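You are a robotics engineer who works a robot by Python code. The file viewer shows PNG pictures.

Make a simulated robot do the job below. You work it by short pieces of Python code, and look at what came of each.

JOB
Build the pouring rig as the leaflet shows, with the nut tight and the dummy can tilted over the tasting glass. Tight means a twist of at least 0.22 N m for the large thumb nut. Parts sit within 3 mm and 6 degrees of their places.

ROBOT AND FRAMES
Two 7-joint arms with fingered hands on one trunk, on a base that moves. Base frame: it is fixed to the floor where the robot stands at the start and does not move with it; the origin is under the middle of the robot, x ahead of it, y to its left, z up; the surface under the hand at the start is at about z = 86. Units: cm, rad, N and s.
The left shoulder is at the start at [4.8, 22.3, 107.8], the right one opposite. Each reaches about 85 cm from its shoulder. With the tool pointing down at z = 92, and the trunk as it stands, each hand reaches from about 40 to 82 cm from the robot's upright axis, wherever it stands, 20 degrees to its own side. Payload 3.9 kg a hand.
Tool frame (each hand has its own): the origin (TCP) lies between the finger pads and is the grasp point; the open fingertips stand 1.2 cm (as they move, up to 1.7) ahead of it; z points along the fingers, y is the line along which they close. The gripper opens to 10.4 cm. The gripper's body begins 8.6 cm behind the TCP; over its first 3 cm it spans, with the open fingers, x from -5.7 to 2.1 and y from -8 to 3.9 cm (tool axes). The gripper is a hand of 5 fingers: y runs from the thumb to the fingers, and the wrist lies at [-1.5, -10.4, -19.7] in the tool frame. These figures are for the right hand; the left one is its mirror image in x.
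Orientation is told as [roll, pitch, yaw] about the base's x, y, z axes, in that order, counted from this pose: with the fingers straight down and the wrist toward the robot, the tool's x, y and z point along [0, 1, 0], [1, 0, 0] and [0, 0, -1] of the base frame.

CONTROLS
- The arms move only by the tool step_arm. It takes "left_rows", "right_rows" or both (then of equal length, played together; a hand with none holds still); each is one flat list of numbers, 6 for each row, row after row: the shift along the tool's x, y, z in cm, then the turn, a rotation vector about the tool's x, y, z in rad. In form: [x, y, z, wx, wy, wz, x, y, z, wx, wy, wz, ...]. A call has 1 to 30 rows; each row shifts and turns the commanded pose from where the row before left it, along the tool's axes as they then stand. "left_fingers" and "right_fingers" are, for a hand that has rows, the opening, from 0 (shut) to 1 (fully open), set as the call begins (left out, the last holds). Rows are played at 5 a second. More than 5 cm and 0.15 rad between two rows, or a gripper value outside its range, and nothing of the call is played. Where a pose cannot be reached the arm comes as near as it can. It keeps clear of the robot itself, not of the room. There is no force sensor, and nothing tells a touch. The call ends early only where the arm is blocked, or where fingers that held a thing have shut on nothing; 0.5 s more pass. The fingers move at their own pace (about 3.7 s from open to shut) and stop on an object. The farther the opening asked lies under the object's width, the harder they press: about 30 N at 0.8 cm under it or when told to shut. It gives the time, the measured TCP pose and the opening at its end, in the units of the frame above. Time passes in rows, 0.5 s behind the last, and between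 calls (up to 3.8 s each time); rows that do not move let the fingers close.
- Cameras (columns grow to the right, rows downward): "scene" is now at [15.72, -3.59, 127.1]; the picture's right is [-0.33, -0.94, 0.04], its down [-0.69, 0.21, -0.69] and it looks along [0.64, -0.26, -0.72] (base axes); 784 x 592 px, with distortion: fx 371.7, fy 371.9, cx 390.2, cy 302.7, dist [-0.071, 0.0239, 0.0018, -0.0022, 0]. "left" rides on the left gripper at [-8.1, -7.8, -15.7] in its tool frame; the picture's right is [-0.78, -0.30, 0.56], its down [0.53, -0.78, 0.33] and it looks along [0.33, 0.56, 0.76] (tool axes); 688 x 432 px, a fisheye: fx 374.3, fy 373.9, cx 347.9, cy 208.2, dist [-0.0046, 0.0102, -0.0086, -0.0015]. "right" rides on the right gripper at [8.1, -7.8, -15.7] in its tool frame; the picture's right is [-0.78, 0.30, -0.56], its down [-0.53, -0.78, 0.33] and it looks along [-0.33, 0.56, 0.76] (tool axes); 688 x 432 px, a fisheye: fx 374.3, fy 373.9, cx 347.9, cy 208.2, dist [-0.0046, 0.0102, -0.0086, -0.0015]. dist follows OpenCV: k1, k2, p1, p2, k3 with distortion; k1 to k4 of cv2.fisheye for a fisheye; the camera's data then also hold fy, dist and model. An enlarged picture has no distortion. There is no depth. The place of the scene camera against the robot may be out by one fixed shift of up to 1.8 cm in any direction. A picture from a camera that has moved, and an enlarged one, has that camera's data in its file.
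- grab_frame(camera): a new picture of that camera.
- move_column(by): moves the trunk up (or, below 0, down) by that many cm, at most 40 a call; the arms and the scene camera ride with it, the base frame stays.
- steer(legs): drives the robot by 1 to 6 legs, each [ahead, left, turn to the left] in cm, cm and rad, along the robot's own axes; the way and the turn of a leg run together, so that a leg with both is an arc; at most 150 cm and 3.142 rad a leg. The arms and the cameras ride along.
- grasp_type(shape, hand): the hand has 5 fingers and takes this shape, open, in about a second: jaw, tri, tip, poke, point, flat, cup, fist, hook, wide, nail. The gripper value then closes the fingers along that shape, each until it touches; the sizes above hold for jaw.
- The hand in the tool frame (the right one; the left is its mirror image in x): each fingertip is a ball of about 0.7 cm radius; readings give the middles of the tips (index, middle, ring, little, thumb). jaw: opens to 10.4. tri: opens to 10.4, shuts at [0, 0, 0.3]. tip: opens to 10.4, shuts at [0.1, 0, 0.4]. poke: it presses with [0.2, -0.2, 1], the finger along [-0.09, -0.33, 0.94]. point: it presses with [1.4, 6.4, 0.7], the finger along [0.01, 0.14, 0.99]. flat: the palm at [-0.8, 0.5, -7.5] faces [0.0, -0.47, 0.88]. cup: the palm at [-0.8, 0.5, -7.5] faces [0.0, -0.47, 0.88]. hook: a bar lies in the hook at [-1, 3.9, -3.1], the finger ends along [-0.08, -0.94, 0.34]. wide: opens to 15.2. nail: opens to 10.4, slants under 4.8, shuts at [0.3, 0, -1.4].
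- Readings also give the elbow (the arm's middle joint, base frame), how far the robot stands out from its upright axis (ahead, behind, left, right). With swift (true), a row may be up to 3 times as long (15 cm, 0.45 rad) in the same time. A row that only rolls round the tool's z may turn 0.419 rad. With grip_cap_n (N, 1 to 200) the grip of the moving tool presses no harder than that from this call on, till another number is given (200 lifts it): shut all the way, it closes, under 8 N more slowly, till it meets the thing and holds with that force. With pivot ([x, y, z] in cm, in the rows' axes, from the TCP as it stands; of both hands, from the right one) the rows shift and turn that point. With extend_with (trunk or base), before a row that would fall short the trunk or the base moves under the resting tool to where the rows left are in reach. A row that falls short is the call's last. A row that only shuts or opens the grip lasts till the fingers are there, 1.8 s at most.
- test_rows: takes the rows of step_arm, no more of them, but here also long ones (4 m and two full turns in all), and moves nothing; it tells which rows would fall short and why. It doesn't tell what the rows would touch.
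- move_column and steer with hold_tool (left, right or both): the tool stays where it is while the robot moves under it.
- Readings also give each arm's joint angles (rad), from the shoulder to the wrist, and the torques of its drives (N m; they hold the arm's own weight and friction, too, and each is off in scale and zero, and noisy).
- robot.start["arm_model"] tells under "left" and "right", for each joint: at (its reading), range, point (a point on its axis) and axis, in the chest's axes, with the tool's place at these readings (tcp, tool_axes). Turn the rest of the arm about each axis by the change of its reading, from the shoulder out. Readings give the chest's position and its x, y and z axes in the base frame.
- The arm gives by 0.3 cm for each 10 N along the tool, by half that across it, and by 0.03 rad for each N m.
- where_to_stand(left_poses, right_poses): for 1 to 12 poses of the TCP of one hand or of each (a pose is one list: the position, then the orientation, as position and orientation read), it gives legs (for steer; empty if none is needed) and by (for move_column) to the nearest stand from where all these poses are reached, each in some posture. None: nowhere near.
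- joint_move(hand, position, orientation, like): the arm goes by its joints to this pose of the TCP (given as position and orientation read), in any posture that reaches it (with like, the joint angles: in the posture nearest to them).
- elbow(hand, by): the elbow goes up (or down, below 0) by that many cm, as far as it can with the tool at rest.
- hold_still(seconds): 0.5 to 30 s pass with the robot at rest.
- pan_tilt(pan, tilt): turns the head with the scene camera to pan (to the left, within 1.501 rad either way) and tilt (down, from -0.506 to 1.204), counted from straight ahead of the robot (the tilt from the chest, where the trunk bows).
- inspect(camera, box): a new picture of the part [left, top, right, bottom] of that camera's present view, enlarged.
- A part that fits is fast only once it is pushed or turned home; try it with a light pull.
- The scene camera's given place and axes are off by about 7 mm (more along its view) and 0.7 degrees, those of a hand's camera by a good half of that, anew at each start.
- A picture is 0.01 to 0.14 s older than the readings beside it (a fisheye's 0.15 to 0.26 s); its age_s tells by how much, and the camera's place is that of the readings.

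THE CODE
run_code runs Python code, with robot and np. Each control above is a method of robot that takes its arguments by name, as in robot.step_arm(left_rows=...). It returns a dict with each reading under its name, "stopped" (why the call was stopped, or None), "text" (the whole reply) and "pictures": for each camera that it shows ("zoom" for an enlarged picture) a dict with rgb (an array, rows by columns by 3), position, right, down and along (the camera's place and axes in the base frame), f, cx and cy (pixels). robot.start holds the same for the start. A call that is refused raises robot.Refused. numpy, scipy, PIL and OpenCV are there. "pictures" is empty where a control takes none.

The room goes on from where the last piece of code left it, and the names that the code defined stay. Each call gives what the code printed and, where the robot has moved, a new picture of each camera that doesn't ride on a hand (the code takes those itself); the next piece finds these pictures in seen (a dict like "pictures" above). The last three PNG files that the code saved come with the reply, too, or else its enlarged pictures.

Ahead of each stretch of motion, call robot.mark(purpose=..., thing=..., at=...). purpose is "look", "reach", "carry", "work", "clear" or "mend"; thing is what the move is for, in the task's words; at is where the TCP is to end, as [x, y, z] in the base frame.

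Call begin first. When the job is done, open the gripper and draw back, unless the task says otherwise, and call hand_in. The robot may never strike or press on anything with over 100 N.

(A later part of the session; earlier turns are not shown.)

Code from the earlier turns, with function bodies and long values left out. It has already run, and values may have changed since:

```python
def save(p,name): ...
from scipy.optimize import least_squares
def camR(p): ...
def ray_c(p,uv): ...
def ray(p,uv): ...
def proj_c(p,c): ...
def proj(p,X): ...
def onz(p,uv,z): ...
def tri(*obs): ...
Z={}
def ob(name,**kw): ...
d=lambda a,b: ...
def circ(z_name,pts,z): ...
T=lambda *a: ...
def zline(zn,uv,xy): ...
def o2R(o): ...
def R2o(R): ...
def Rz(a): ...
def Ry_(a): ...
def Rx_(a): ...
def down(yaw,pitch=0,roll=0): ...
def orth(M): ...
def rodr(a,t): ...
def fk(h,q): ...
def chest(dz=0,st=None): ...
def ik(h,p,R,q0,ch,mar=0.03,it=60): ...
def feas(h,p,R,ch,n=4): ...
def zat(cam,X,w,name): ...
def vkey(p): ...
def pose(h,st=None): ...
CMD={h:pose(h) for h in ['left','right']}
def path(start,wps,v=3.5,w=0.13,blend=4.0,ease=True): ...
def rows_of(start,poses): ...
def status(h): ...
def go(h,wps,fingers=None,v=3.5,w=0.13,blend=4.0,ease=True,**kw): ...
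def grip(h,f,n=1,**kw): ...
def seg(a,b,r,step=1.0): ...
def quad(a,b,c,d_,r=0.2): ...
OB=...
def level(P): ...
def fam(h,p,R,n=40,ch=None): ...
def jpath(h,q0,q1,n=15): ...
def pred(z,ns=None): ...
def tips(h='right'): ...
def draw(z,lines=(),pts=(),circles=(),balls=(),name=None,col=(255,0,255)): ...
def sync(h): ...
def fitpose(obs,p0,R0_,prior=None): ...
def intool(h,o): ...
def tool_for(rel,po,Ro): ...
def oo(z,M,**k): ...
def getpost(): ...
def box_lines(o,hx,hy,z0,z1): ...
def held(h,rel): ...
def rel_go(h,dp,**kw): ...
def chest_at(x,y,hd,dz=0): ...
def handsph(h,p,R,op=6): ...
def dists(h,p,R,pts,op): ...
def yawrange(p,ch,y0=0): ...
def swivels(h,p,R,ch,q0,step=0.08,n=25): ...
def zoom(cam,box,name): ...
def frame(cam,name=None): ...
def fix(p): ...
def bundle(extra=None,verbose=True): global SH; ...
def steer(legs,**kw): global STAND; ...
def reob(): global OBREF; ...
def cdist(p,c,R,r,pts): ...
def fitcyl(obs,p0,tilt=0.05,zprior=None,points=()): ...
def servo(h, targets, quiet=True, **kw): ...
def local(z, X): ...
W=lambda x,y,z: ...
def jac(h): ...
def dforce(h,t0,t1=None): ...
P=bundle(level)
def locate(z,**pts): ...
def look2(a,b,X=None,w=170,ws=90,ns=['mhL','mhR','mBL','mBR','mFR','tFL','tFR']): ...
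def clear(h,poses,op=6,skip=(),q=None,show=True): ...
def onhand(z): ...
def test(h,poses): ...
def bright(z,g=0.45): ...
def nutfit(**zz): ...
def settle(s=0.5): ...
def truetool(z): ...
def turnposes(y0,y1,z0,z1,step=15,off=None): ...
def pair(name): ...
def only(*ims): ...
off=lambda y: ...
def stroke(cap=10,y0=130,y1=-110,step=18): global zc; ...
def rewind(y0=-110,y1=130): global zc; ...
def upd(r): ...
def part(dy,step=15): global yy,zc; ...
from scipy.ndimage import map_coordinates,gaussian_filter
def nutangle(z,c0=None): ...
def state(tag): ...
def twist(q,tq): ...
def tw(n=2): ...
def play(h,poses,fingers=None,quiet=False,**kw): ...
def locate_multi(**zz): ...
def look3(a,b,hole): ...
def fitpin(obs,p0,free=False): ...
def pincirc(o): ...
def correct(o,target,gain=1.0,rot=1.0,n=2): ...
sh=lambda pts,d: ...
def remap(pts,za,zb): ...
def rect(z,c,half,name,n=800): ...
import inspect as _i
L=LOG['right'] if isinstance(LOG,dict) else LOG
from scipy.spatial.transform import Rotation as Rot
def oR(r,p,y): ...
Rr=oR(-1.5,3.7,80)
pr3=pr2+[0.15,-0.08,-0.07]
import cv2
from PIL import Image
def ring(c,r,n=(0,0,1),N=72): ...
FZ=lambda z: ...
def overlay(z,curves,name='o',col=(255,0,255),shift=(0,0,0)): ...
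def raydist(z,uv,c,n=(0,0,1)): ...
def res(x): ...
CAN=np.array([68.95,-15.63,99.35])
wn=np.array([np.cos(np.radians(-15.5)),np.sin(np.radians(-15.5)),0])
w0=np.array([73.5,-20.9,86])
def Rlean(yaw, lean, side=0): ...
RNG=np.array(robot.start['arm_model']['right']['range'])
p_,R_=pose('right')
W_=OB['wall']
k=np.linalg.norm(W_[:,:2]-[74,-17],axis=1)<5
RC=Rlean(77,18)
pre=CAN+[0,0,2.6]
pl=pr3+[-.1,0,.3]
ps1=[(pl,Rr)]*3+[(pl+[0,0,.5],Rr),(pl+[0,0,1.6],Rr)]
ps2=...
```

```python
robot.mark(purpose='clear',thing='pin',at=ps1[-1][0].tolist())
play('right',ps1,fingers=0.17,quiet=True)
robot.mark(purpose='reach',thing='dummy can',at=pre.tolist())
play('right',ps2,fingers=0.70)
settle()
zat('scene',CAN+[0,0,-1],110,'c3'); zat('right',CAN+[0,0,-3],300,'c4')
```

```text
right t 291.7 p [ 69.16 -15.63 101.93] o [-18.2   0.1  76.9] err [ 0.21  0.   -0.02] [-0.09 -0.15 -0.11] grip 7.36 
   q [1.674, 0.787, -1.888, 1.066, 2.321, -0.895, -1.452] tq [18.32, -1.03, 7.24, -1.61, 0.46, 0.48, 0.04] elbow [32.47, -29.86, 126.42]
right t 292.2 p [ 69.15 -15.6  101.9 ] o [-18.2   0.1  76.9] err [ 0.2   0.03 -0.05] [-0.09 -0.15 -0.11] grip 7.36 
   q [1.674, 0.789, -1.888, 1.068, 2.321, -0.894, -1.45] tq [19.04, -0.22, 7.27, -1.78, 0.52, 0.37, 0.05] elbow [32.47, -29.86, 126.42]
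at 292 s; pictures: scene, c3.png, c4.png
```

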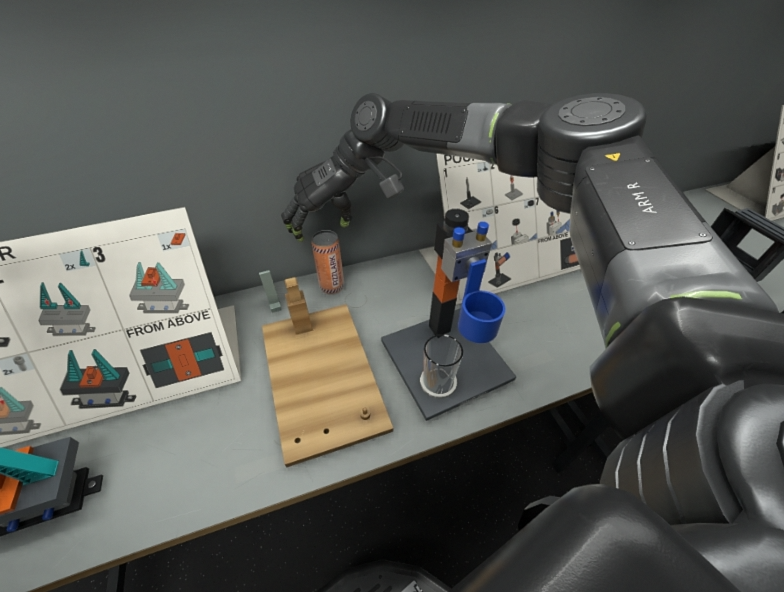

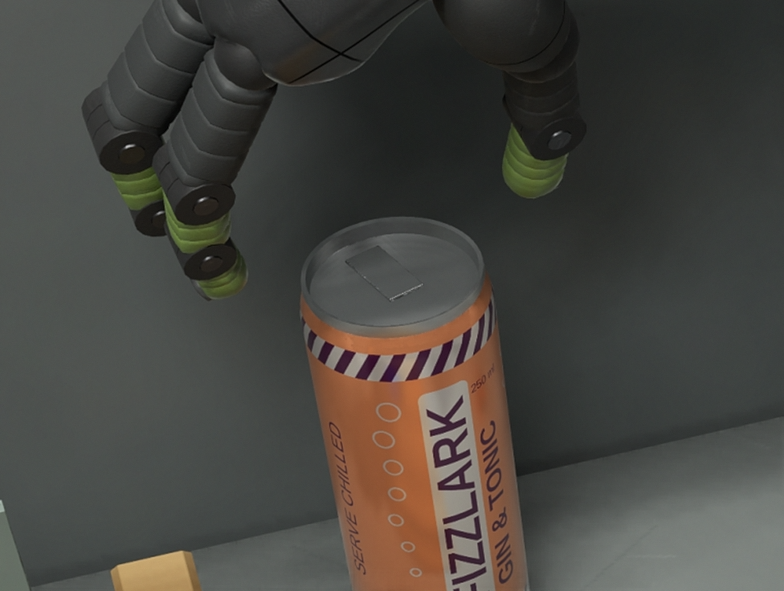

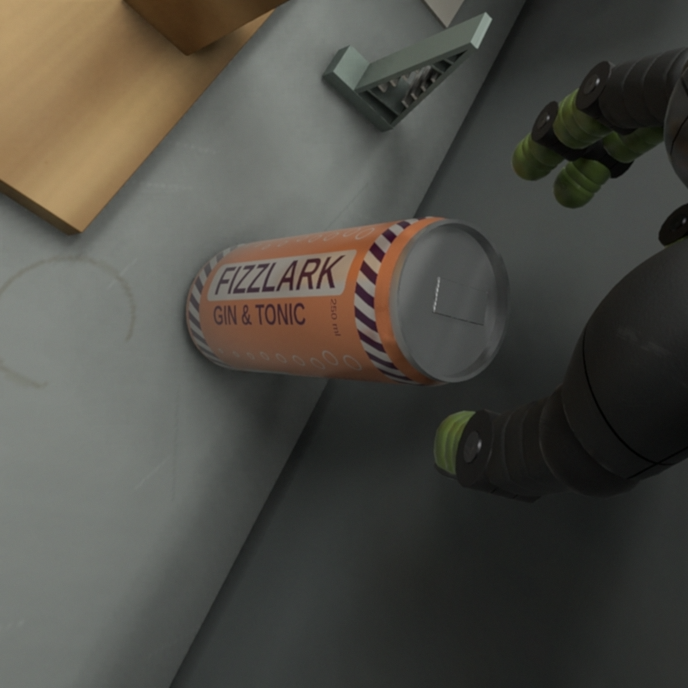

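```python
rim3=[(301,278),(485,262),(400,217),(330,234),(460,231),(312,307),(470,297)]
rim4=[(511,295),(448,219),(452,383),(393,300),(493,242),(495,356),(408,246),(408,357)]
sil4=[(300,233),(380,222),(240,243),(240,371),(320,377),(390,383)]
def res(x):
    c=[x[0],x[1],0]
    r=[np.linalg.norm(onz(FZ('c3'),u,x[2])[:2]-x[:2])-x[3] for u in rim3]
    r+=[np.linalg.norm(onz(FZ('c4'),u,x[2])[:2]-x[:2])-x[3] for u in rim4]
    r+=[raydist('c4',u,c)-x[4] for u in sil4]
    return r
s=least_squares(res,[69.2,-15.7,99.1,2.5,2.6]);print(s.x,np.round(s.fun,2))
print(circ('c4',rim4,99.35),circ('c3',rim3,99.35))
print(np.round(tips(),2))
print('index',T('c3',(222,274),'c4',(533,160)),'thumb',T('c3',(531,172),'c4',(459,449)))
```

```text
[ 69.317 -15.773  99.042   2.529   2.707] [-0.09  0.03 -0.07 -0.01 -0.05 -0.01  0.01  0.11 -0.03  0.    0.01  0.02  0.05  0.    0.02  0.03  0.01 -0.02  0.03 -0.02 -0.03]
(array([ 69.064, -15.865]), np.float64(5.006), 0.026) (array([ 68.894, -15.609]), np.float64(4.982), 0.03)
[[ 69.36 -11.24 101.28]
 [ 71.17 -11.55 101.79]
 [ 69.66 -16.44 107.89]
 [ 70.41 -16.7  109.02]
 [ 68.22 -19.94 101.66]]
index (array([ 69.584, -11.111, 100.906]), [0.096, 0.096]) thumb (array([ 68.753, -20.043, 100.871]), [0.008, 0.008])
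at 292 s; pictures: none, as the robot has not moved
```

```python
pg=np.array([68.85,-15.92,97.45])
robot.mark(purpose='reach',thing='dummy can',at=pg.tolist())
play('right',path(CMD['right'],[(pg+[0,0,2.5],RC),(pg,RC)],v=1.6,blend=1))
e=pose('right')[0]-[68.97,-15.86,97.45];print(e)
if np.abs(e).max()<0.3:
    grip('right',0.0,2,grip_cap_n=20)
print(np.round(tips(),2))
zat('scene',CAN+[0,0,-5],130,'c3'); zat('right',CAN+[0,0,-4],300,'c4')
```

```text
right t 294.3 p [ 68.86 -15.93  97.52] o [-18.2   0.1  76.9] err [ 0.01 -0.01  0.07] [-0.09 -0.15 -0.11] grip 7.36 
   q [1.593, 0.782, -1.892, 1.047, 2.351, -0.836, -1.522] tq [19.21, 0.32, 7.28, -1.72, 0.51, 0.27, 0.0] elbow [32.72, -29.85, 124.5]
[-0.11 -0.07  0.07]
right t 296.4 p [ 68.87 -15.91  97.52] o [-18.2   0.1  76.9] err [0.02 0.01 0.07] [-0.09 -0.15 -0.11] grip 4.22 
   q [1.593, 0.782, -1.892, 1.047, 2.351, -0.836, -1.522] tq [18.82, 0.05, 7.32, -2.02, 0.52, 0.36, 0.01] elbow [32.72, -29.85, 124.5]
[[ 68.85 -13.06  96.82]
 [ 70.48 -13.55  97.45]
 [ 69.03 -16.6  104.13]
 [ 70.07 -16.86 104.98]
 [ 68.2  -19.14  97.19]]
at 296 s; pictures: scene, c3.png, c4.png
```

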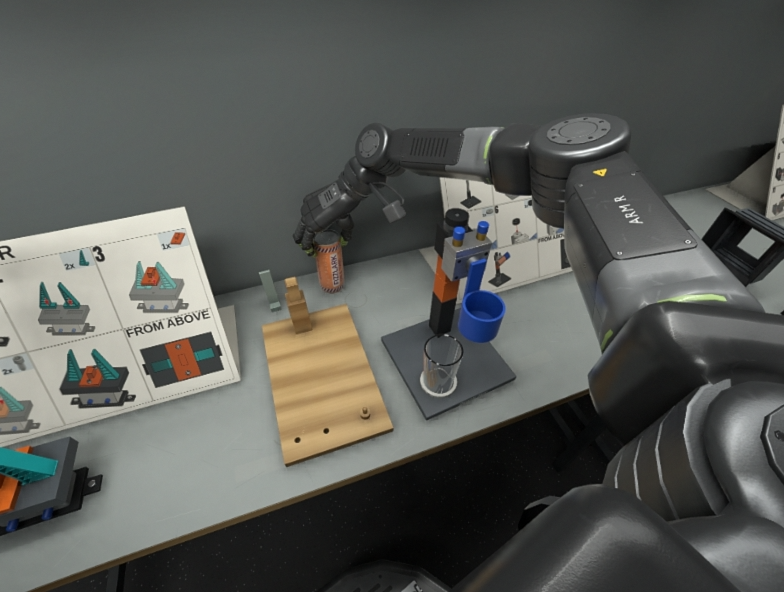

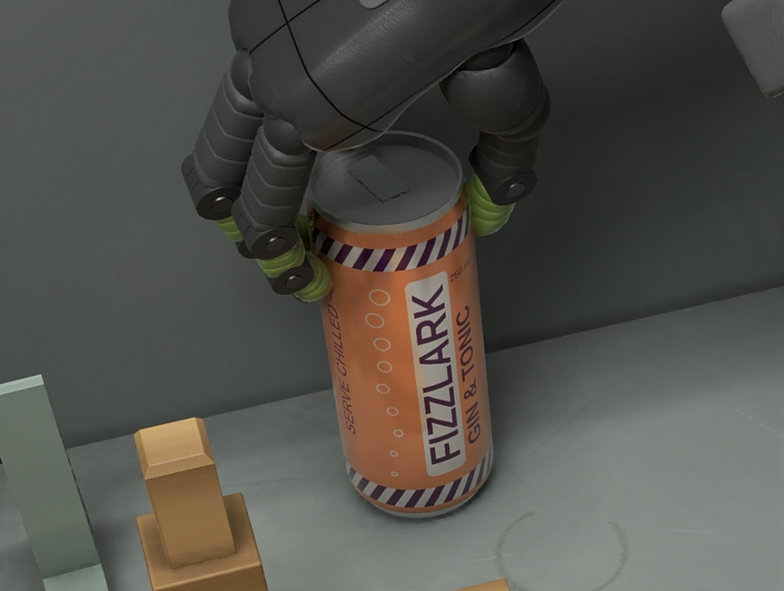

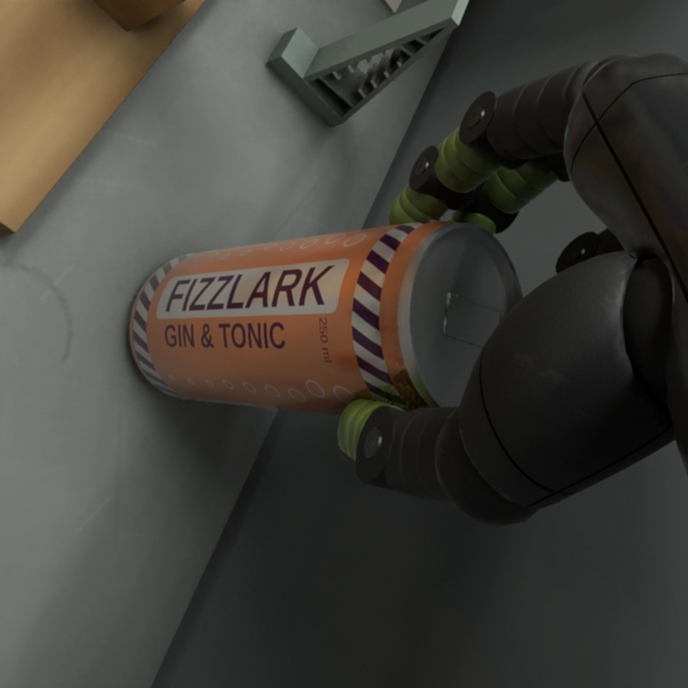

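```python
Z['cg']=Z['c4']; PG=pose('right')
zat('scene',[38,-24,105.5],150,'c5')
tgt=np.array([35.5,-23.6,116.9])
ps=path(CMD['right'],[(pg+[-0.3,0.1,4],RC),(np.array([52,-14.5,113.5]),RC),(np.array([36,-16.3,117.6]),RC),(tgt,RC)],v=2.8,blend=4)
print(len(ps));test('right',ps);clear('right',ps,op=4.5,skip=('can',))
for p_,R_ in ps:
    pts=np.array([p_+[0.1,0,-k] for k in np.arange(0,9.1,1)]+[p_+[2*np.cos(a),2*np.sin(a),-10.8] for a in np.arange(0,6.28,.5)]); rr=np.array([2.7]*10+[.7]*13)
    print(np.round(p_,1),{k:round(float((np.linalg.norm(pts[:,None]-OB[k][None,:,:3],axis=2)-rr[:,None]-OB[k][None,:,3]).min()),1) for k in('head','glass','holder','pins','post')}, np.round(ik('right',p_,R_,np.array(L[-1][1]),chest())[0][3],2))
```

```text
20
every row is in reach
{('post', 'hand'): (5.2, 3), ('wall', 'hand'): (1.1, 0), ('head', 'hand'): (4.3, 0), ('holder', 'hand'): (6.9, 0), ('pins', 'hand'): (4.1, 12), ('post', 'arm'): (4.3, 0), ('wall', 'arm'): (5.5, 0), ('head', 'arm'): (6.0, 0), ('pins', 'arm'): (4.0, 0)} q [ 2.424  1.822 -1.84   2.126  2.08  -1.53  -0.978] elbow [  4.379 -39.975 119.416]
[ 68.8 -15.9  98.6] {'head': 21.1, 'glass': 25.7, 'holder': 8.5, 'pins': 23.7, 'post': 20.3} 1.04
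[ 68.  -15.8 100.8] {'head': 19.8, 'glass': 24.9, 'holder': 8.0, 'pins': 22.1, 'post': 19.6} 1.11
[ 66.5 -15.7 102.8] {'head': 18.1, 'glass': 23.5, 'holder': 7.2, 'pins': 20.2, 'post': 18.4} 1.21
[ 64.5 -15.5 104.4] {'head': 16.2, 'glass': 21.5, 'holder': 6.3, 'pins': 18.1, 'post': 16.7} 1.33
[ 62.2 -15.3 106. ] {'head': 14.3, 'glass': 19.3, 'holder': 5.7, 'pins': 15.8, 'post': 14.8} 1.45
[ 60.1 -15.1 107.6] {'head': 12.6, 'glass': 17.3, 'holder': 5.5, 'pins': 13.9, 'post': 13.2} 1.55
[ 58.  -15.  109.2] {'head': 11.1, 'glass': 15.5, 'holder': 5.9, 'pins': 12.1, 'post': 11.8} 1.64
[ 55.8 -14.8 110.7] {'head': 9.8, 'glass': 13.8, 'holder': 6.7, 'pins': 10.5, 'post': 10.7} 1.73
[ 53.5 -14.7 112.3] {'head': 8.5, 'glass': 12.3, 'holder': 8.3, 'pins': 9.2, 'post': 9.6} 1.81
[ 51.2 -14.7 113.4] {'head': 7.5, 'glass': 10.9, 'holder': 10.2, 'pins': 8.0, 'post': 8.4} 1.89
[ 48.8 -14.9 114.3] {'head': 6.4, 'glass': 9.5, 'holder': 12.3, 'pins': 7.0, 'post': 7.4} 1.96
[ 46.2 -15.2 115. ] {'head': 5.1, 'glass': 8.2, 'holder': 14.6, 'pins': 5.5, 'post': 6.7} 2.04
[ 43.7 -15.4 115.6] {'head': 4.3, 'glass': 7.5, 'holder': 17.0, 'pins': 4.5, 'post': 6.6} 2.11
[ 41.  -15.7 116.3] {'head': 3.7, 'glass': 7.3, 'holder': 19.6, 'pins': 4.3, 'post': 7.1} 2.18
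[ 38.5 -16.1 116.9] {'head': 3.4, 'glass': 7.5, 'holder': 22.0, 'pins': 4.7, 'post': 8.0} 2.23
[ 36.8 -17.3 117.3] {'head': 2.4, 'glass': 7.7, 'holder': 24.1, 'pins': 4.8, 'post': 8.3} 2.25
[ 35.9 -19.1 117.3] {'head': 1.2, 'glass': 7.7, 'holder': 25.7, 'pins': 4.3, 'post': 7.8} 2.23
[ 35.6 -21.8 117.1] {'head': -0.1, 'glass': 7.8, 'holder': 27.2, 'pins': 3.5, 'post': 6.8} 2.17
[ 35.5 -23.  117. ] {'head': -0.3, 'glass': 7.9, 'holder': 27.9, 'pins': 3.5, 'post': 6.4} 2.14
[ 35.5 -23.6 116.9] {'head': -0.4, 'glass': 8.0, 'holder': 28.2, 'pins': 3.5, 'post': 6.3} 2.13
at 296 s; pictures: scene, c5.png
```

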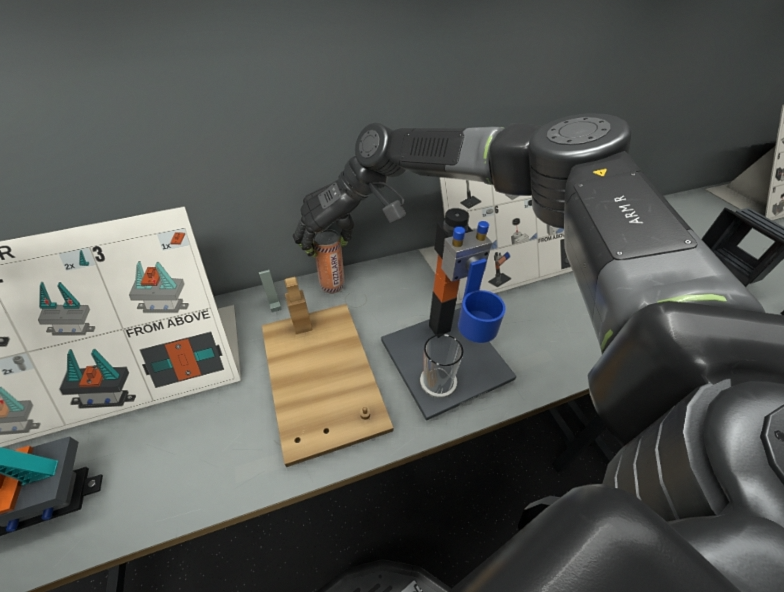

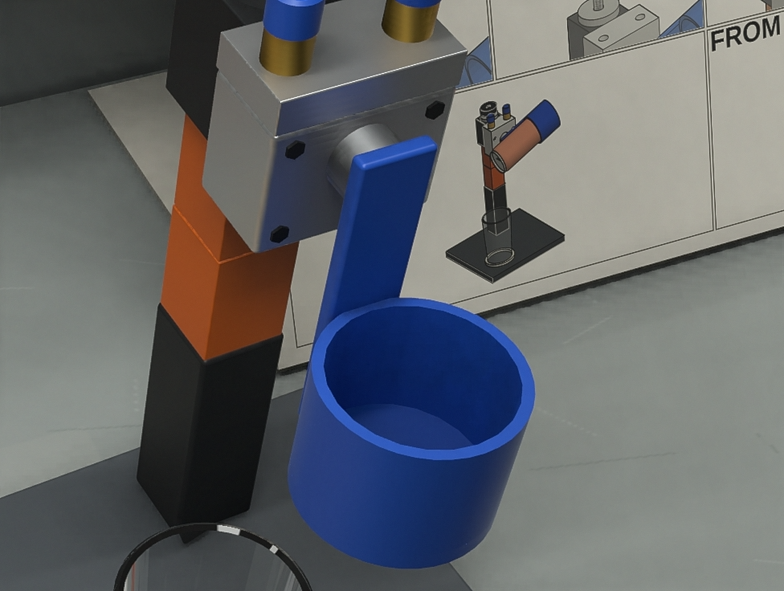

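```python
cin=[(324,362),(522,395),(410,306),(440,450),(350,320),(490,337),(350,413),(500,432)]
print(circ('c5',cin,104.0), onz(FZ('c5'),(358,165),109.7), onz(FZ('c5'),(437,147),109.7), onz(FZ('c5'),(281,102),111.04),onz(FZ('c5'),(467,52),111.04))
Z['cup0']=Z['c5']
tgt=np.array([35.1,-23.5,117.0])
ps=path(CMD['right'],[(pg+[-0.3,0.1,4],RC),(np.array([52,-14.5,113.5]),RC),(np.array([35.6,-16.3,117.6]),RC),(tgt,RC)],v=2.8,blend=4)
robot.mark(purpose='carry',thing='dummy can',at=tgt.tolist())
play('right',ps)
settle()
zat('scene',[36.5,-24,109.5],230,'c5'); zat('right',[37,-24,108],330,'c6')
```

```text
(array([ 36.155, -23.935]), np.float64(5.36), 0.037) [ 39.371 -23.296 109.7  ] [ 38.683 -25.517 109.7  ] [ 41.348 -22.141 111.04 ] [ 40.022 -27.656 111.04 ]
right t 301.5 p [ 35.04 -23.27 116.66] o [-18.3   0.1  76.9] err [-0.06  0.23 -0.34] [-0.19 -0.3  -0.11] grip 4.23 
   q [2.384, 1.834, -1.801, 2.162, 2.08, -1.513, -0.962] tq [3.09, -9.33, 6.32, -1.57, 0.37, 0.8, 0.07] elbow [3.77, -40.11, 119.53]
right t 302.0 p [ 35.04 -23.26 116.66] o [-18.3   0.1  76.9] err [-0.06  0.24 -0.34] [-0.19 -0.3  -0.11] grip 4.23 
   q [2.384, 1.834, -1.801, 2.164, 2.08, -1.513, -0.962] tq [3.69, -8.56, 6.44, -1.73, 0.42, 0.71, 0.04] elbow [3.77, -40.11, 119.53]
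at 302 s; pictures: scene, c5.png, c6.png
```

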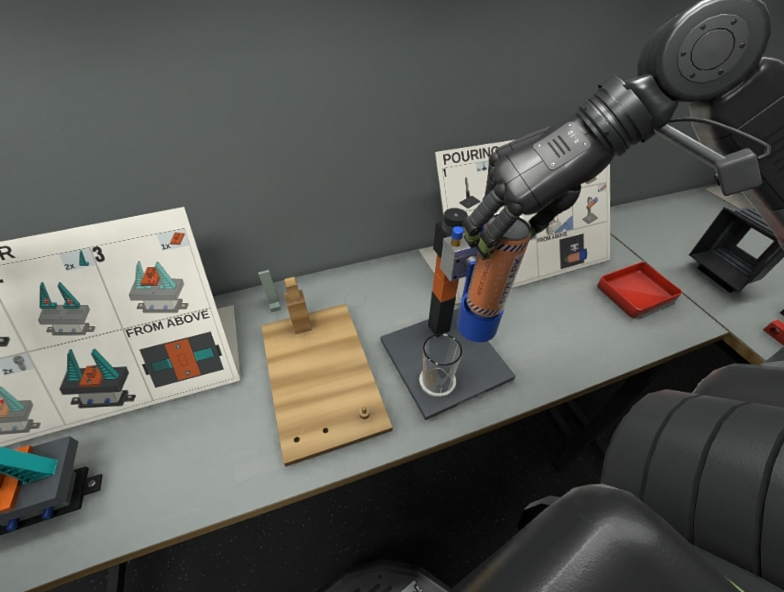

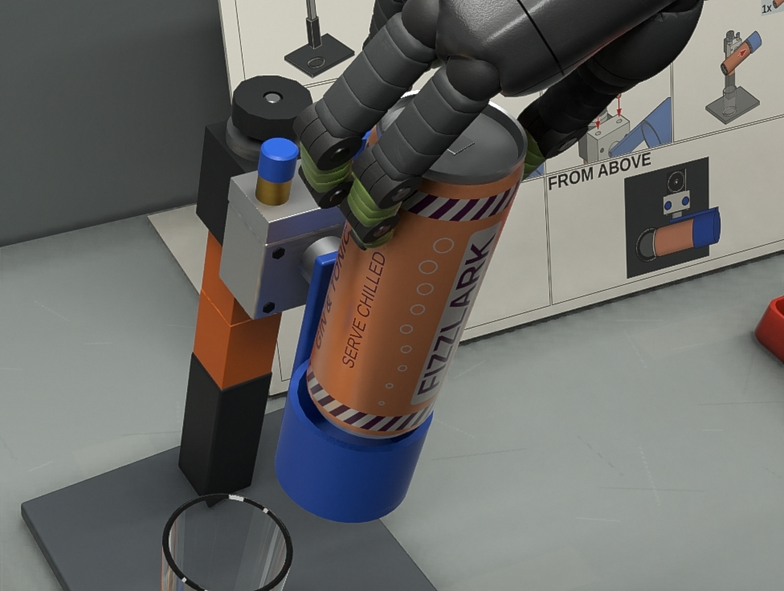

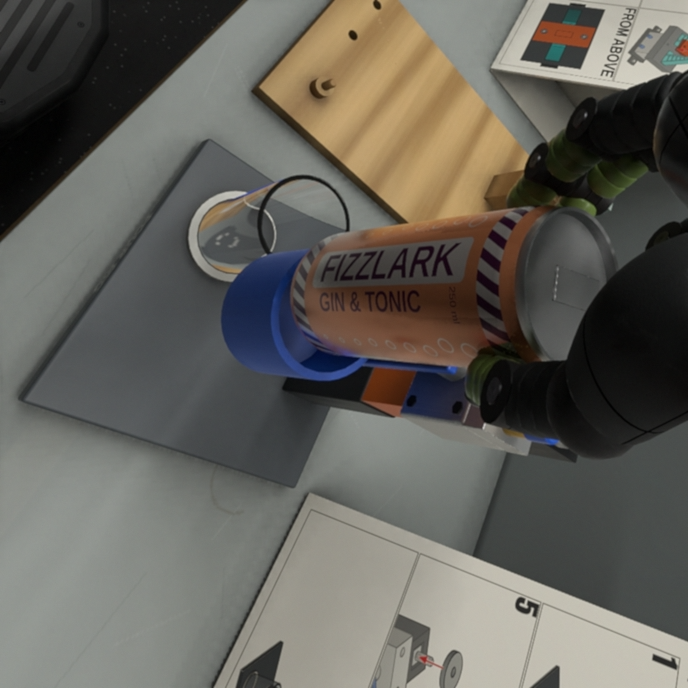

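```python
zat('scene',[36,-23.7,106],140,'c7'); zat('right',[35.8,-23.7,107],150,'c8')
```

```text
at 302 s; pictures: c7.png, c8.png
```

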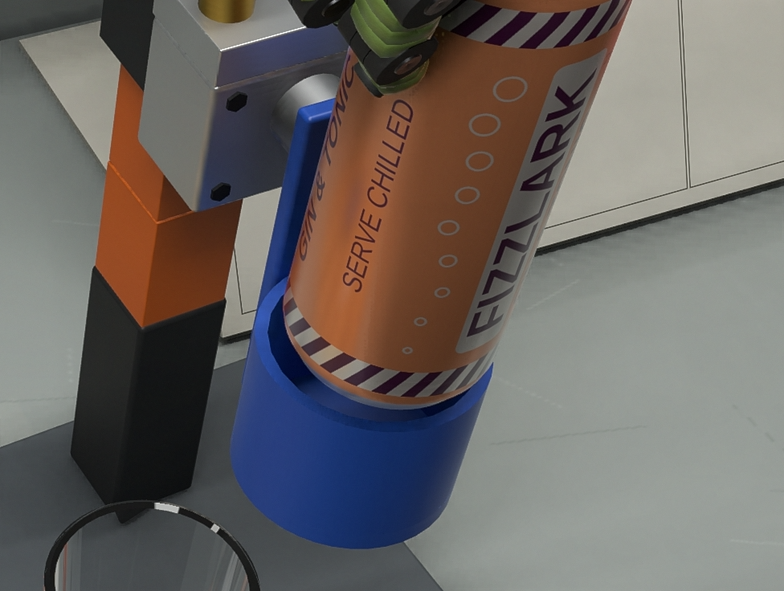

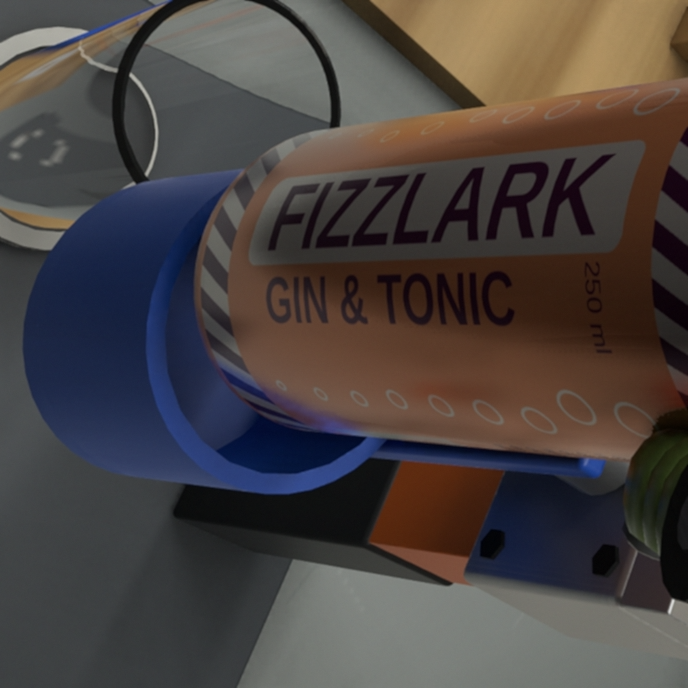

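```python
def refine(z,uv,nrm,w=6):
    im=gaussian_filter(Z[z]['rgb'].astype(float),(1,1,0)); n=np.array(nrm,float); n/=np.linalg.norm(n); t=np.array([-n[1],n[0]])
    s=np.arange(-w,w+.01,.25); g=0
    for k in range(-4,5,2):
        pts=np.array(uv)+s[:,None]*n+k*t
        v=np.stack([map_coordinates(im[...,c],[pts[:,1],pts[:,0]],order=1) for c in range(3)],1)
        g=g+np.gradient(v,axis=0)
    g=gaussian_filter(np.linalg.norm(g,axis=1),2)
    return np.array(uv)+s[np.argmax(g)]*n
def refc(z,pts,c,w=4): return [refine(z,u,np.array(u)-np.array(c),w) for u in pts]
s7=[refine('c7',u,(1,.3)) for u in [(290,272),(312,188),(332,112),(505,332),(530,270),(585,125),(625,20)]]
s8=[refine('c8',u,(0,1)) for u in [(360,125),(500,104),(600,91),(680,80),(400,440),(500,448),(570,454)]]
o7=refc('c7',[(255,318),(270,292),(491,378)],(370,340))+refc('c7',[(280,392),(340,423),(400,431),(460,415)],(370,340))
i7=refc('c7',[(269,335),(277,305),(295,385),(440,410)],(370,340))
o8=refc('c8',[(146,350),(160,415),(200,470),(270,494),(330,482),(370,455),(160,275)],(280,330))
i8=refc('c8',[(165,350),(190,428),(270,474),(330,460)],(280,330))
print(np.round(s7,1).tolist(),np.round(s8,1).tolist())
def fitcup(z,o,i,zz=104.0):
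    f=lambda x:[np.linalg.norm(onz(FZ(z),u,zz)[:2]-x[:2])-x[2]-.33 for u in o]+[np.linalg.norm(onz(FZ(z),u,zz)[:2]-x[:2])-x[2] for u in i]+[(x[2]-2.69)*1]
    s=least_squares(f,[36,-24,2.7]);print(z,'cup',s.x,np.round(s.fun,2));return np.array([*s.x[:2],zz])
k7=fitcup('c7',o7,i7);k8=fitcup('c8',o8,i8)
def res(x):
    n=np.array([x[2],x[3],1]);n/=np.linalg.norm(n); d_=np.array([x[0],x[1],1.0])
    return [raydist('c7',u,k7+d_,n)-x[4] for u in s7]+[raydist('c8',u,k8+d_,n)-x[4] for u in s8]
s=least_squares(res,[-1,0,0,0,2.6]);print(s.x,np.degrees(s.x[2:4]),np.round(s.fun,2))
print(np.sqrt(np.diag(np.linalg.inv(s.jac.T@s.jac)))*.02)
n=np.array([s.x[2],s.x[3],1]);n/=np.linalg.norm(n); d_=np.array([s.x[0],s.x[1],1.0])
for z,k,nm in(('c7',k7,'o1'),('c8',k8,'o2')):
    overlay(z,[ring(k,2.69),ring(k,3.02),ring(k-[0,0,5],3.02),ring(k+d_,2.3,n),ring(k+d_+.6*n,s.x[4],n),ring(k+d_+11.5*n,s.x[4],n)],nm)
```

```text
[[289.0, 271.7], [311.3, 187.8], [331.8, 111.9], [502.1, 331.1], [526.2, 268.9], [583.6, 124.6], [624.0, 19.7]] [[360.0, 123.8], [500.0, 103.2], [600.0, 89.5], [680.0, 78.0], [400.0, 439.5], [500.0, 449.8], [570.0, 456.5]]
c7 cup [ 36.151 -23.922   2.706] [ 0.04  0.    0.    0.   -0.    0.    0.02 -0.01 -0.02 -0.01 -0.01  0.02]
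c8 cup [ 36.189 -23.867   2.713] [ 0.02  0.01  0.01  0.01  0.01  0.02  0.01 -0.01 -0.02 -0.02 -0.01  0.02]
[-0.692  0.688 -0.027 -0.012  2.653] [-1.565 -0.677] [-0.01 -0.01 -0.02 -0.02 -0.02 -0.   -0.01  0.01  0.02  0.01  0.01  0.01  0.02  0.01]
[0.018 0.019 0.003 0.003 0.006]
at 302 s; pictures: o1.png, o2.png
```

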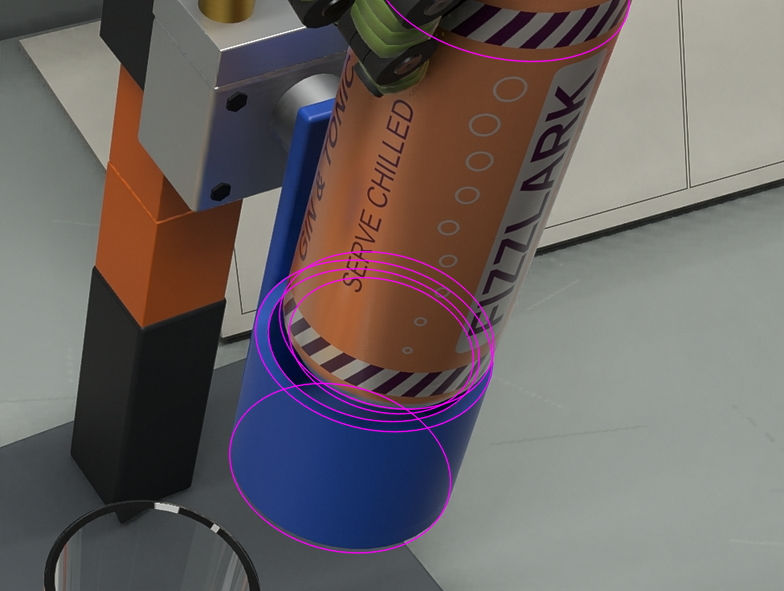

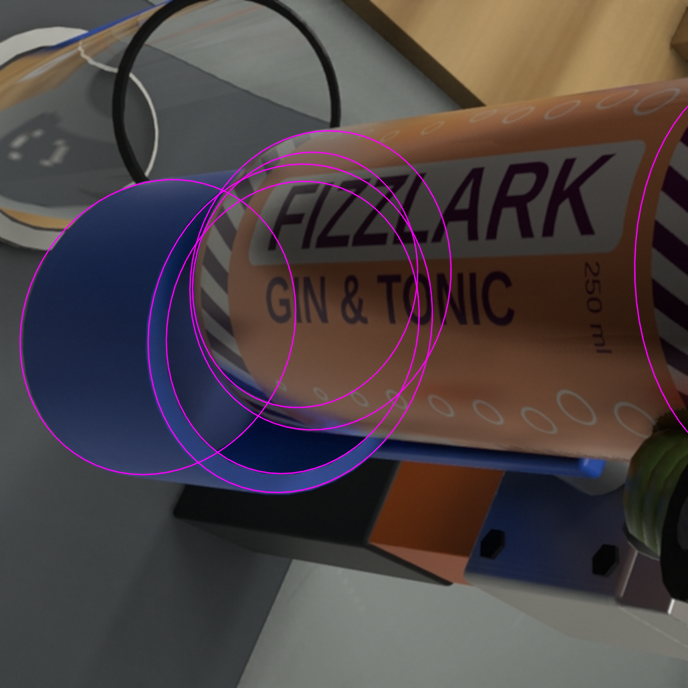

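```python
CUP=(k7+k8)/2
b=CUP+[s.x[0],s.x[1],1.15]
dR=Rot.from_rotvec(np.cross(n,[0,0,1])).as_matrix()
pm,Rm=pose('right'); pc_,Rc_=CMD['right']
BT=Rm.T@(b-pm); NT=Rm.T@n
bt=CUP+[0,0,0.15]
pn=bt+dR@(pm-b)+(pc_-pm); Rn=dR@Rc_
print(pn,np.degrees(R2o(Rn)))
robot.mark(purpose='carry',thing='dummy can',at=(pn-[0,0,4.75]).tolist())
play('right',path(CMD['right'],[(pn+[0,0,.55],Rn),(pn,Rn)],v=.6,blend=.4))
settle()
def silpts(z,c,n,r,ss):
    f=FZ(z);o=np.array(f['position']);out=[]
    w=(o-c)-((o-c)@n)*n;D=np.linalg.norm(w);w/=D;u=np.cross(n,w)
    for sg in(1,-1):
        m=r*(w*r/D+sg*u*np.sqrt(1-(r/D)**2))
        for s_ in ss[0 if sg>0 else 1]:
            a=np.array(proj(f,c+m+s_*n)).ravel();a2=np.array(proj(f,c+m+(s_+.1)*n)).ravel();t=a2-a
            out.append((a,np.array([-t[1],t[0]])))
    return out
def back(z,pts,zz): return [onz(FZ(z),u,zz) for u in pts]
CP={'o7':back('c7',o7,104),'i7':back('c7',i7[:3],104),'o8':back('c8',o8,104),'i8':back('c8',i8,104)}
def meascan(a='c9',b_='c10'):
    zat('scene',[36,-23.7,106],140,a); zat('right',[35.8,-23.7,107],150,b_)
    pm,Rm=pose('right'); b=pm+Rm@BT; n=Rm@NT
    ks=[];S=[]
    for z,o,i in((a,'o7','i7'),(b_,'o8','i8')):
        c=np.array(proj(FZ(z),CUP)).ravel()
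        oo_=refc(z,[np.array(proj(FZ(z),X)).ravel() for X in CP[o]],c,7)
        ks.append(fitcup(z,oo_[:6] if z==b_ else [oo_[j] for j in(0,3,4,5,6)],[]))
        S.append([refine(z,u,m,9) for u,m in silpts(z,b,n,2.65,([2,3.5,5,7,8.5],[2,3.5,5,7,8.5]))])
    def res(x):
        n=np.array([x[2],x[3],1]);n/=np.linalg.norm(n); d_=np.array([x[0],x[1],0])
        return [raydist(z,u,k+d_,n)-2.65 for z,k,ss in zip((a,b_),ks,S) for u in ss]
    s=least_squares(res,[0,0,0,0],loss='soft_l1',f_scale=.02);print('offset',s.x[:2],'tilt',np.degrees(s.x[2:4]),np.round(s.fun,2),'bottom z',b[2])
    n=np.array([s.x[2],s.x[3],1]);n/=np.linalg.norm(n); d_=np.array([s.x[0],s.x[1],b[2]-104])
    for z,k,ss,nm in zip((a,b_),ks,S,('o1','o2')):
        overlay(z,[ring(k,3.03),ring(k+d_+.6*n,2.65,n)],nm)
        im=np.array(Image.open(nm+'.png'))
        for u in ss: cv2.circle(im,tuple(np.round(u).astype(int)),3,(0,255,0),1)
        Image.fromarray(im).save(nm+'.png')
    return s.x
mx=meascan()
```

```text
[ 36.106 -24.052 116.007] [-16.628   1.012  77.012]
right t 303.3 p [ 36.08 -23.92 115.82] o [-17.1   1.   76.9] err [-0.026  0.132 -0.187] [-0.12 -0.43 -0.06] grip 4.23 
   q [2.356, 1.803, -1.827, 2.124, 2.063, -1.499, -0.988] tq [3.44, -8.18, 6.75, -1.92, 0.34, 0.58, 0.0] elbow [4.44, -39.95, 120.22]
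right t 303.8 p [ 36.06 -23.96 115.8 ] o [-17.1   1.   76.9] err [-0.046  0.092 -0.207] [-0.12 -0.43 -0.06] grip 4.23 
   q [2.356, 1.805, -1.827, 2.122, 2.061, -1.499, -0.99] tq [4.03, -8.37, 6.62, -1.5, 0.43, 0.67, 0.04] elbow [4.44, -39.95, 120.22]
c9 cup [ 36.162 -23.902   2.709] [ 0.02 -0.   -0.01  0.01  0.01  0.02]
c10 cup [ 36.088 -24.021   2.669] [ 0.   -0.01 -0.02 -0.01  0.1  -0.09 -0.02]
offset [ 0.154 -0.085] tilt [-1.031 -0.241] [-0.12 -0.15 -0.17  0.   -0.03 -0.09 -0.06 -0.03 -0.01 -0.12  0.   -0.   -0.   -0.01 -0.02  0.02 -0.01 -0.   -0.   -0.01] bottom z 104.28272299826163
at 304 s; pictures: scene, c10.png, o1.png, o2.png
```

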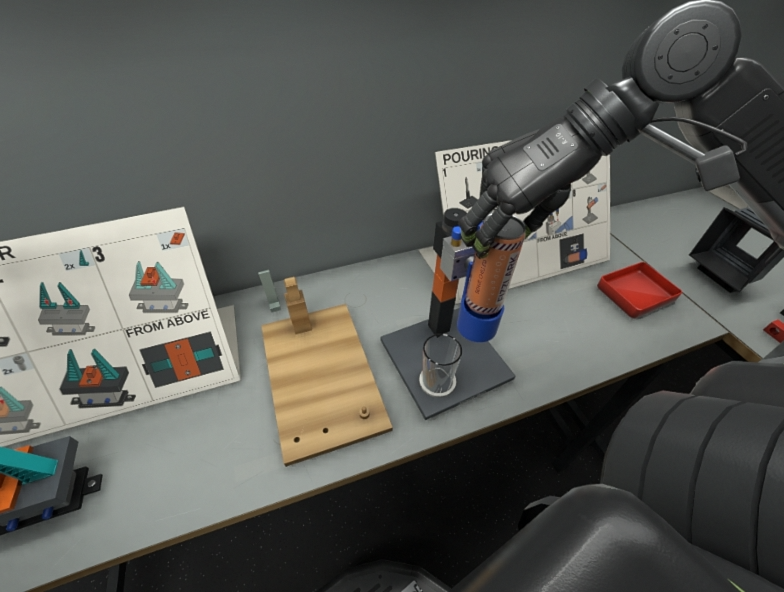

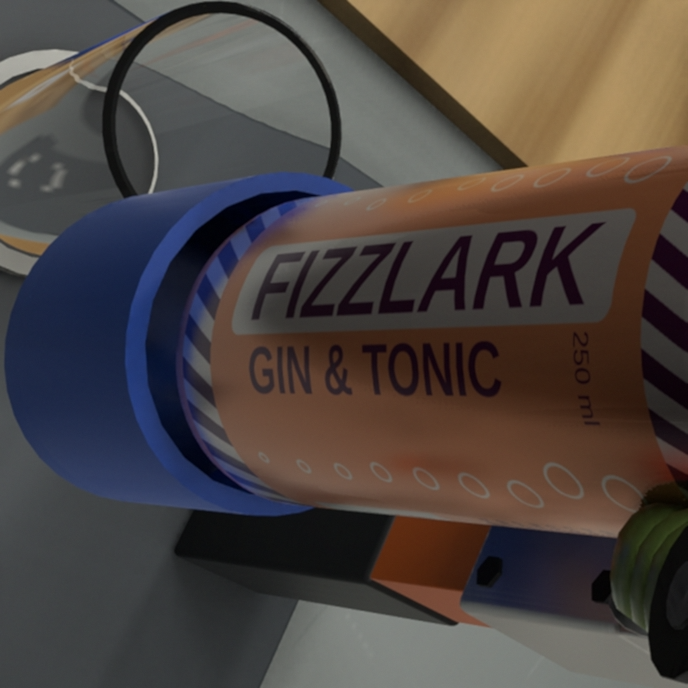

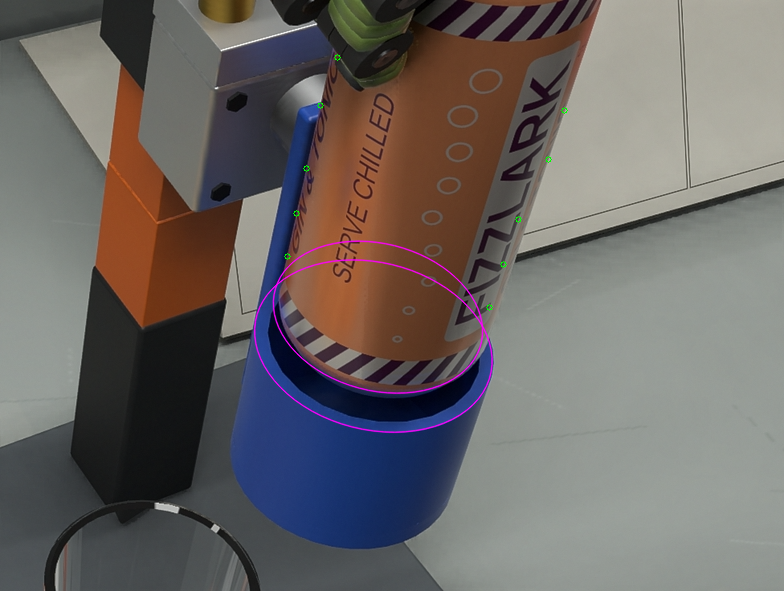

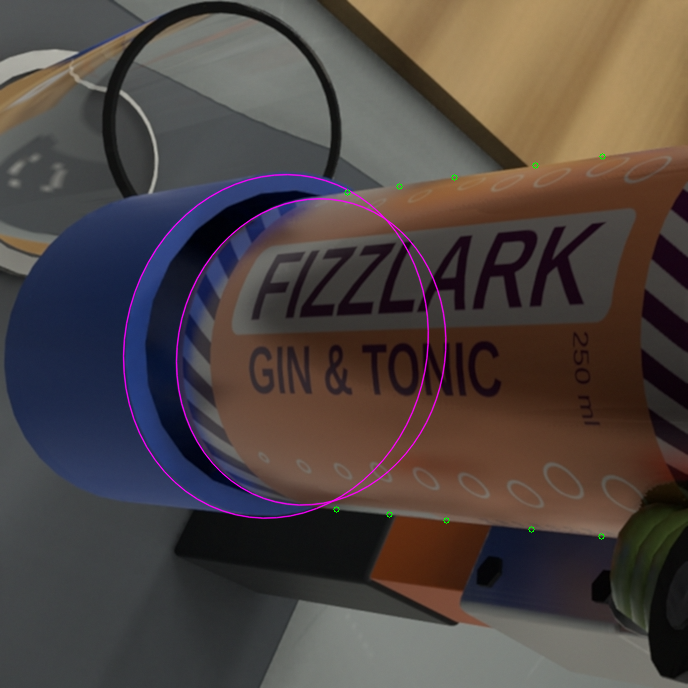

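```python
pm,Rm=pose('right'); pc_,Rc_=CMD['right']; b=pm+Rm@BT
dR=Rot.from_rotvec(np.cross([np.radians(-.6),np.radians(-.1),1],[0,0,1])).as_matrix()
pn=b+[-.13,.06,0]+dR@(pm-b)+(pc_-pm); Rn=dR@Rc_
play('right',[(pn-[0,0,k],Rn) for k in(.2,.55,.95,1.4)])
zat('scene',[36,-23.7,106],140,'c9'); zat('right',[35.8,-23.7,107],150,'c10')
```

```text
right t 305.0 p [ 36.05 -23.83 114.38] o [-16.4   1.3  76.9] err [-0.047  0.142 -0.228] [-0.14 -0.3  -0.13] grip 4.23 
   q [2.33, 1.817, -1.847, 2.136, 2.044, -1.475, -1.0] tq [3.58, -8.34, 6.87, -1.09, 0.42, 0.66, 0.02] elbow [3.94, -39.71, 120.09]
at 305 s; pictures: scene, c9.png, c10.png
```

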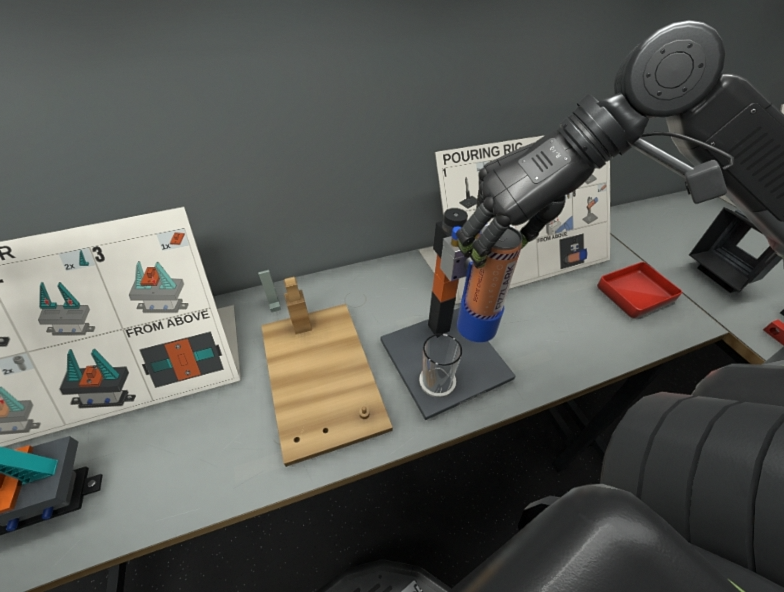

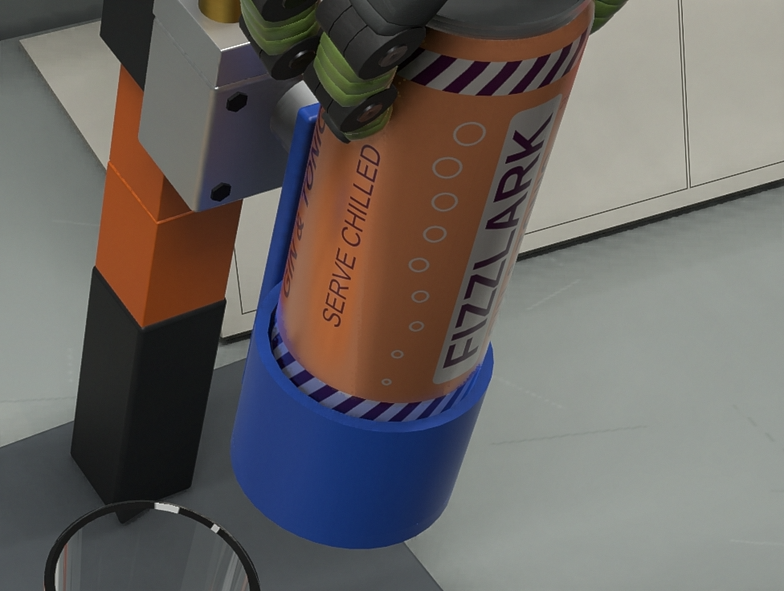

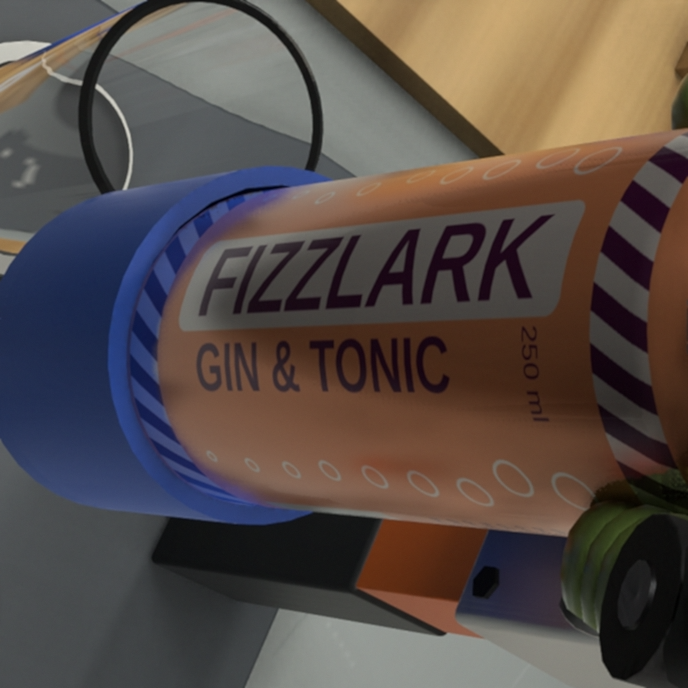

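```python
play('right',[(pn-[0,0,k],Rn) for k in(1.9,2.5,3.1,3.7,4.2,4.5)])
zat('scene',[36,-23.7,106],140,'c9'); zat('right',[35.8,-23.7,106],170,'c10')
```

```text
right t 306.4 p [ 36.   -23.85 111.42] o [-16.6   1.3  77. ] err [-0.097  0.122 -0.088] [-0.13 -0.48 -0.01] grip 4.2 
   q [2.339, 1.869, -1.944, 2.162, 1.986, -1.426, -1.052] tq [1.97, -7.86, 5.62, -1.58, -0.04, 0.26, -0.02] elbow [2.93, -39.9, 118.69]
at 306 s; pictures: scene, c9.png, c10.png
```

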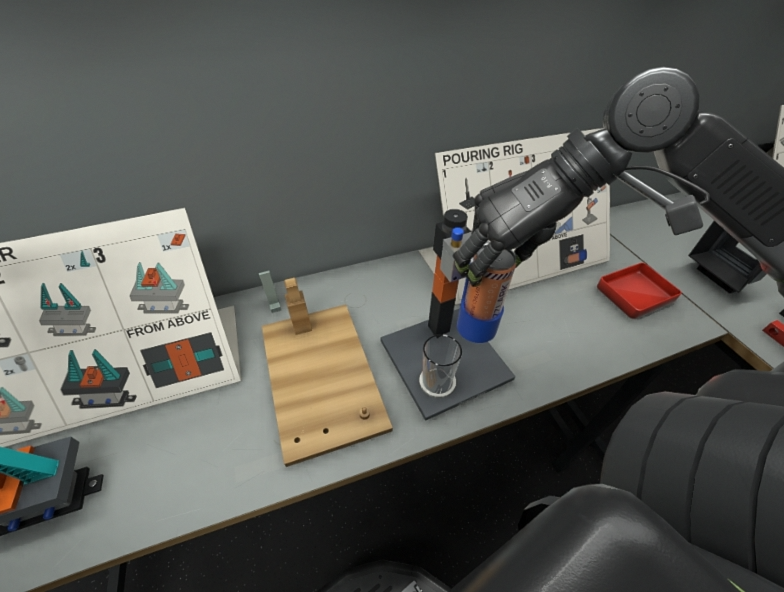

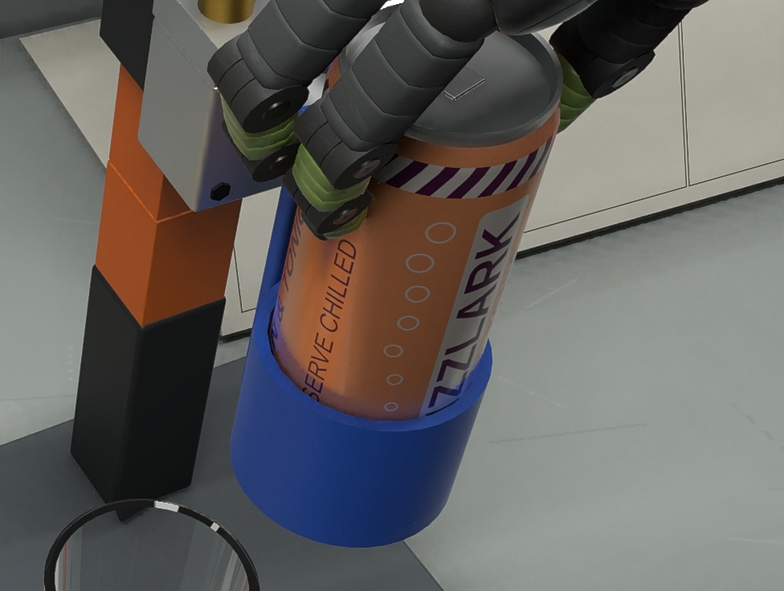

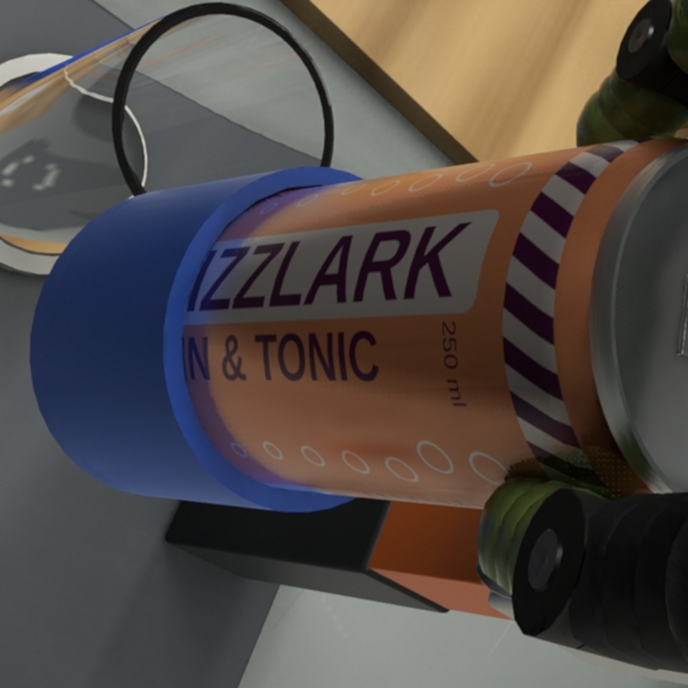

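```python
robot.mark(purpose='work',thing='dummy can',at=(pn-[0,0,5.3]).tolist())
for k in(4.8,5.05,5.3,5.5):
    play('right',[(pn-[0,0,k],Rn)])
    KP=k
    if L[-1][2][2]<3.6: break
zat('scene',[36,-23.7,106],140,'c9'); zat('right',[35.8,-23.7,106],170,'c10')
```

```text
right t 306.8 p [ 36.03 -23.82 111.27] o [-16.6   1.4  76.9] err [-0.067  0.152  0.062] [-0.24 -0.45 -0.12] grip 4.2 
   q [2.337, 1.873, -1.946, 2.166, 1.983, -1.421, -1.054] tq [0.42, -7.01, 4.51, -0.73, -0.15, -0.25, 0.04] elbow [2.53, -39.85, 118.9]
right t 307.2 p [ 36.   -23.81 111.24] o [-16.7   1.2  76.8] err [-0.097  0.162  0.282] [-0.11 -0.66 -0.18] grip 4.2 
   q [2.335, 1.873, -1.946, 2.166, 1.983, -1.419, -1.054] tq [-0.2, -7.08, 3.47, -0.51, -0.37, -0.04, -0.08] elbow [2.53, -39.85, 118.9]
at 307 s; pictures: scene, c9.png, c10.png
```

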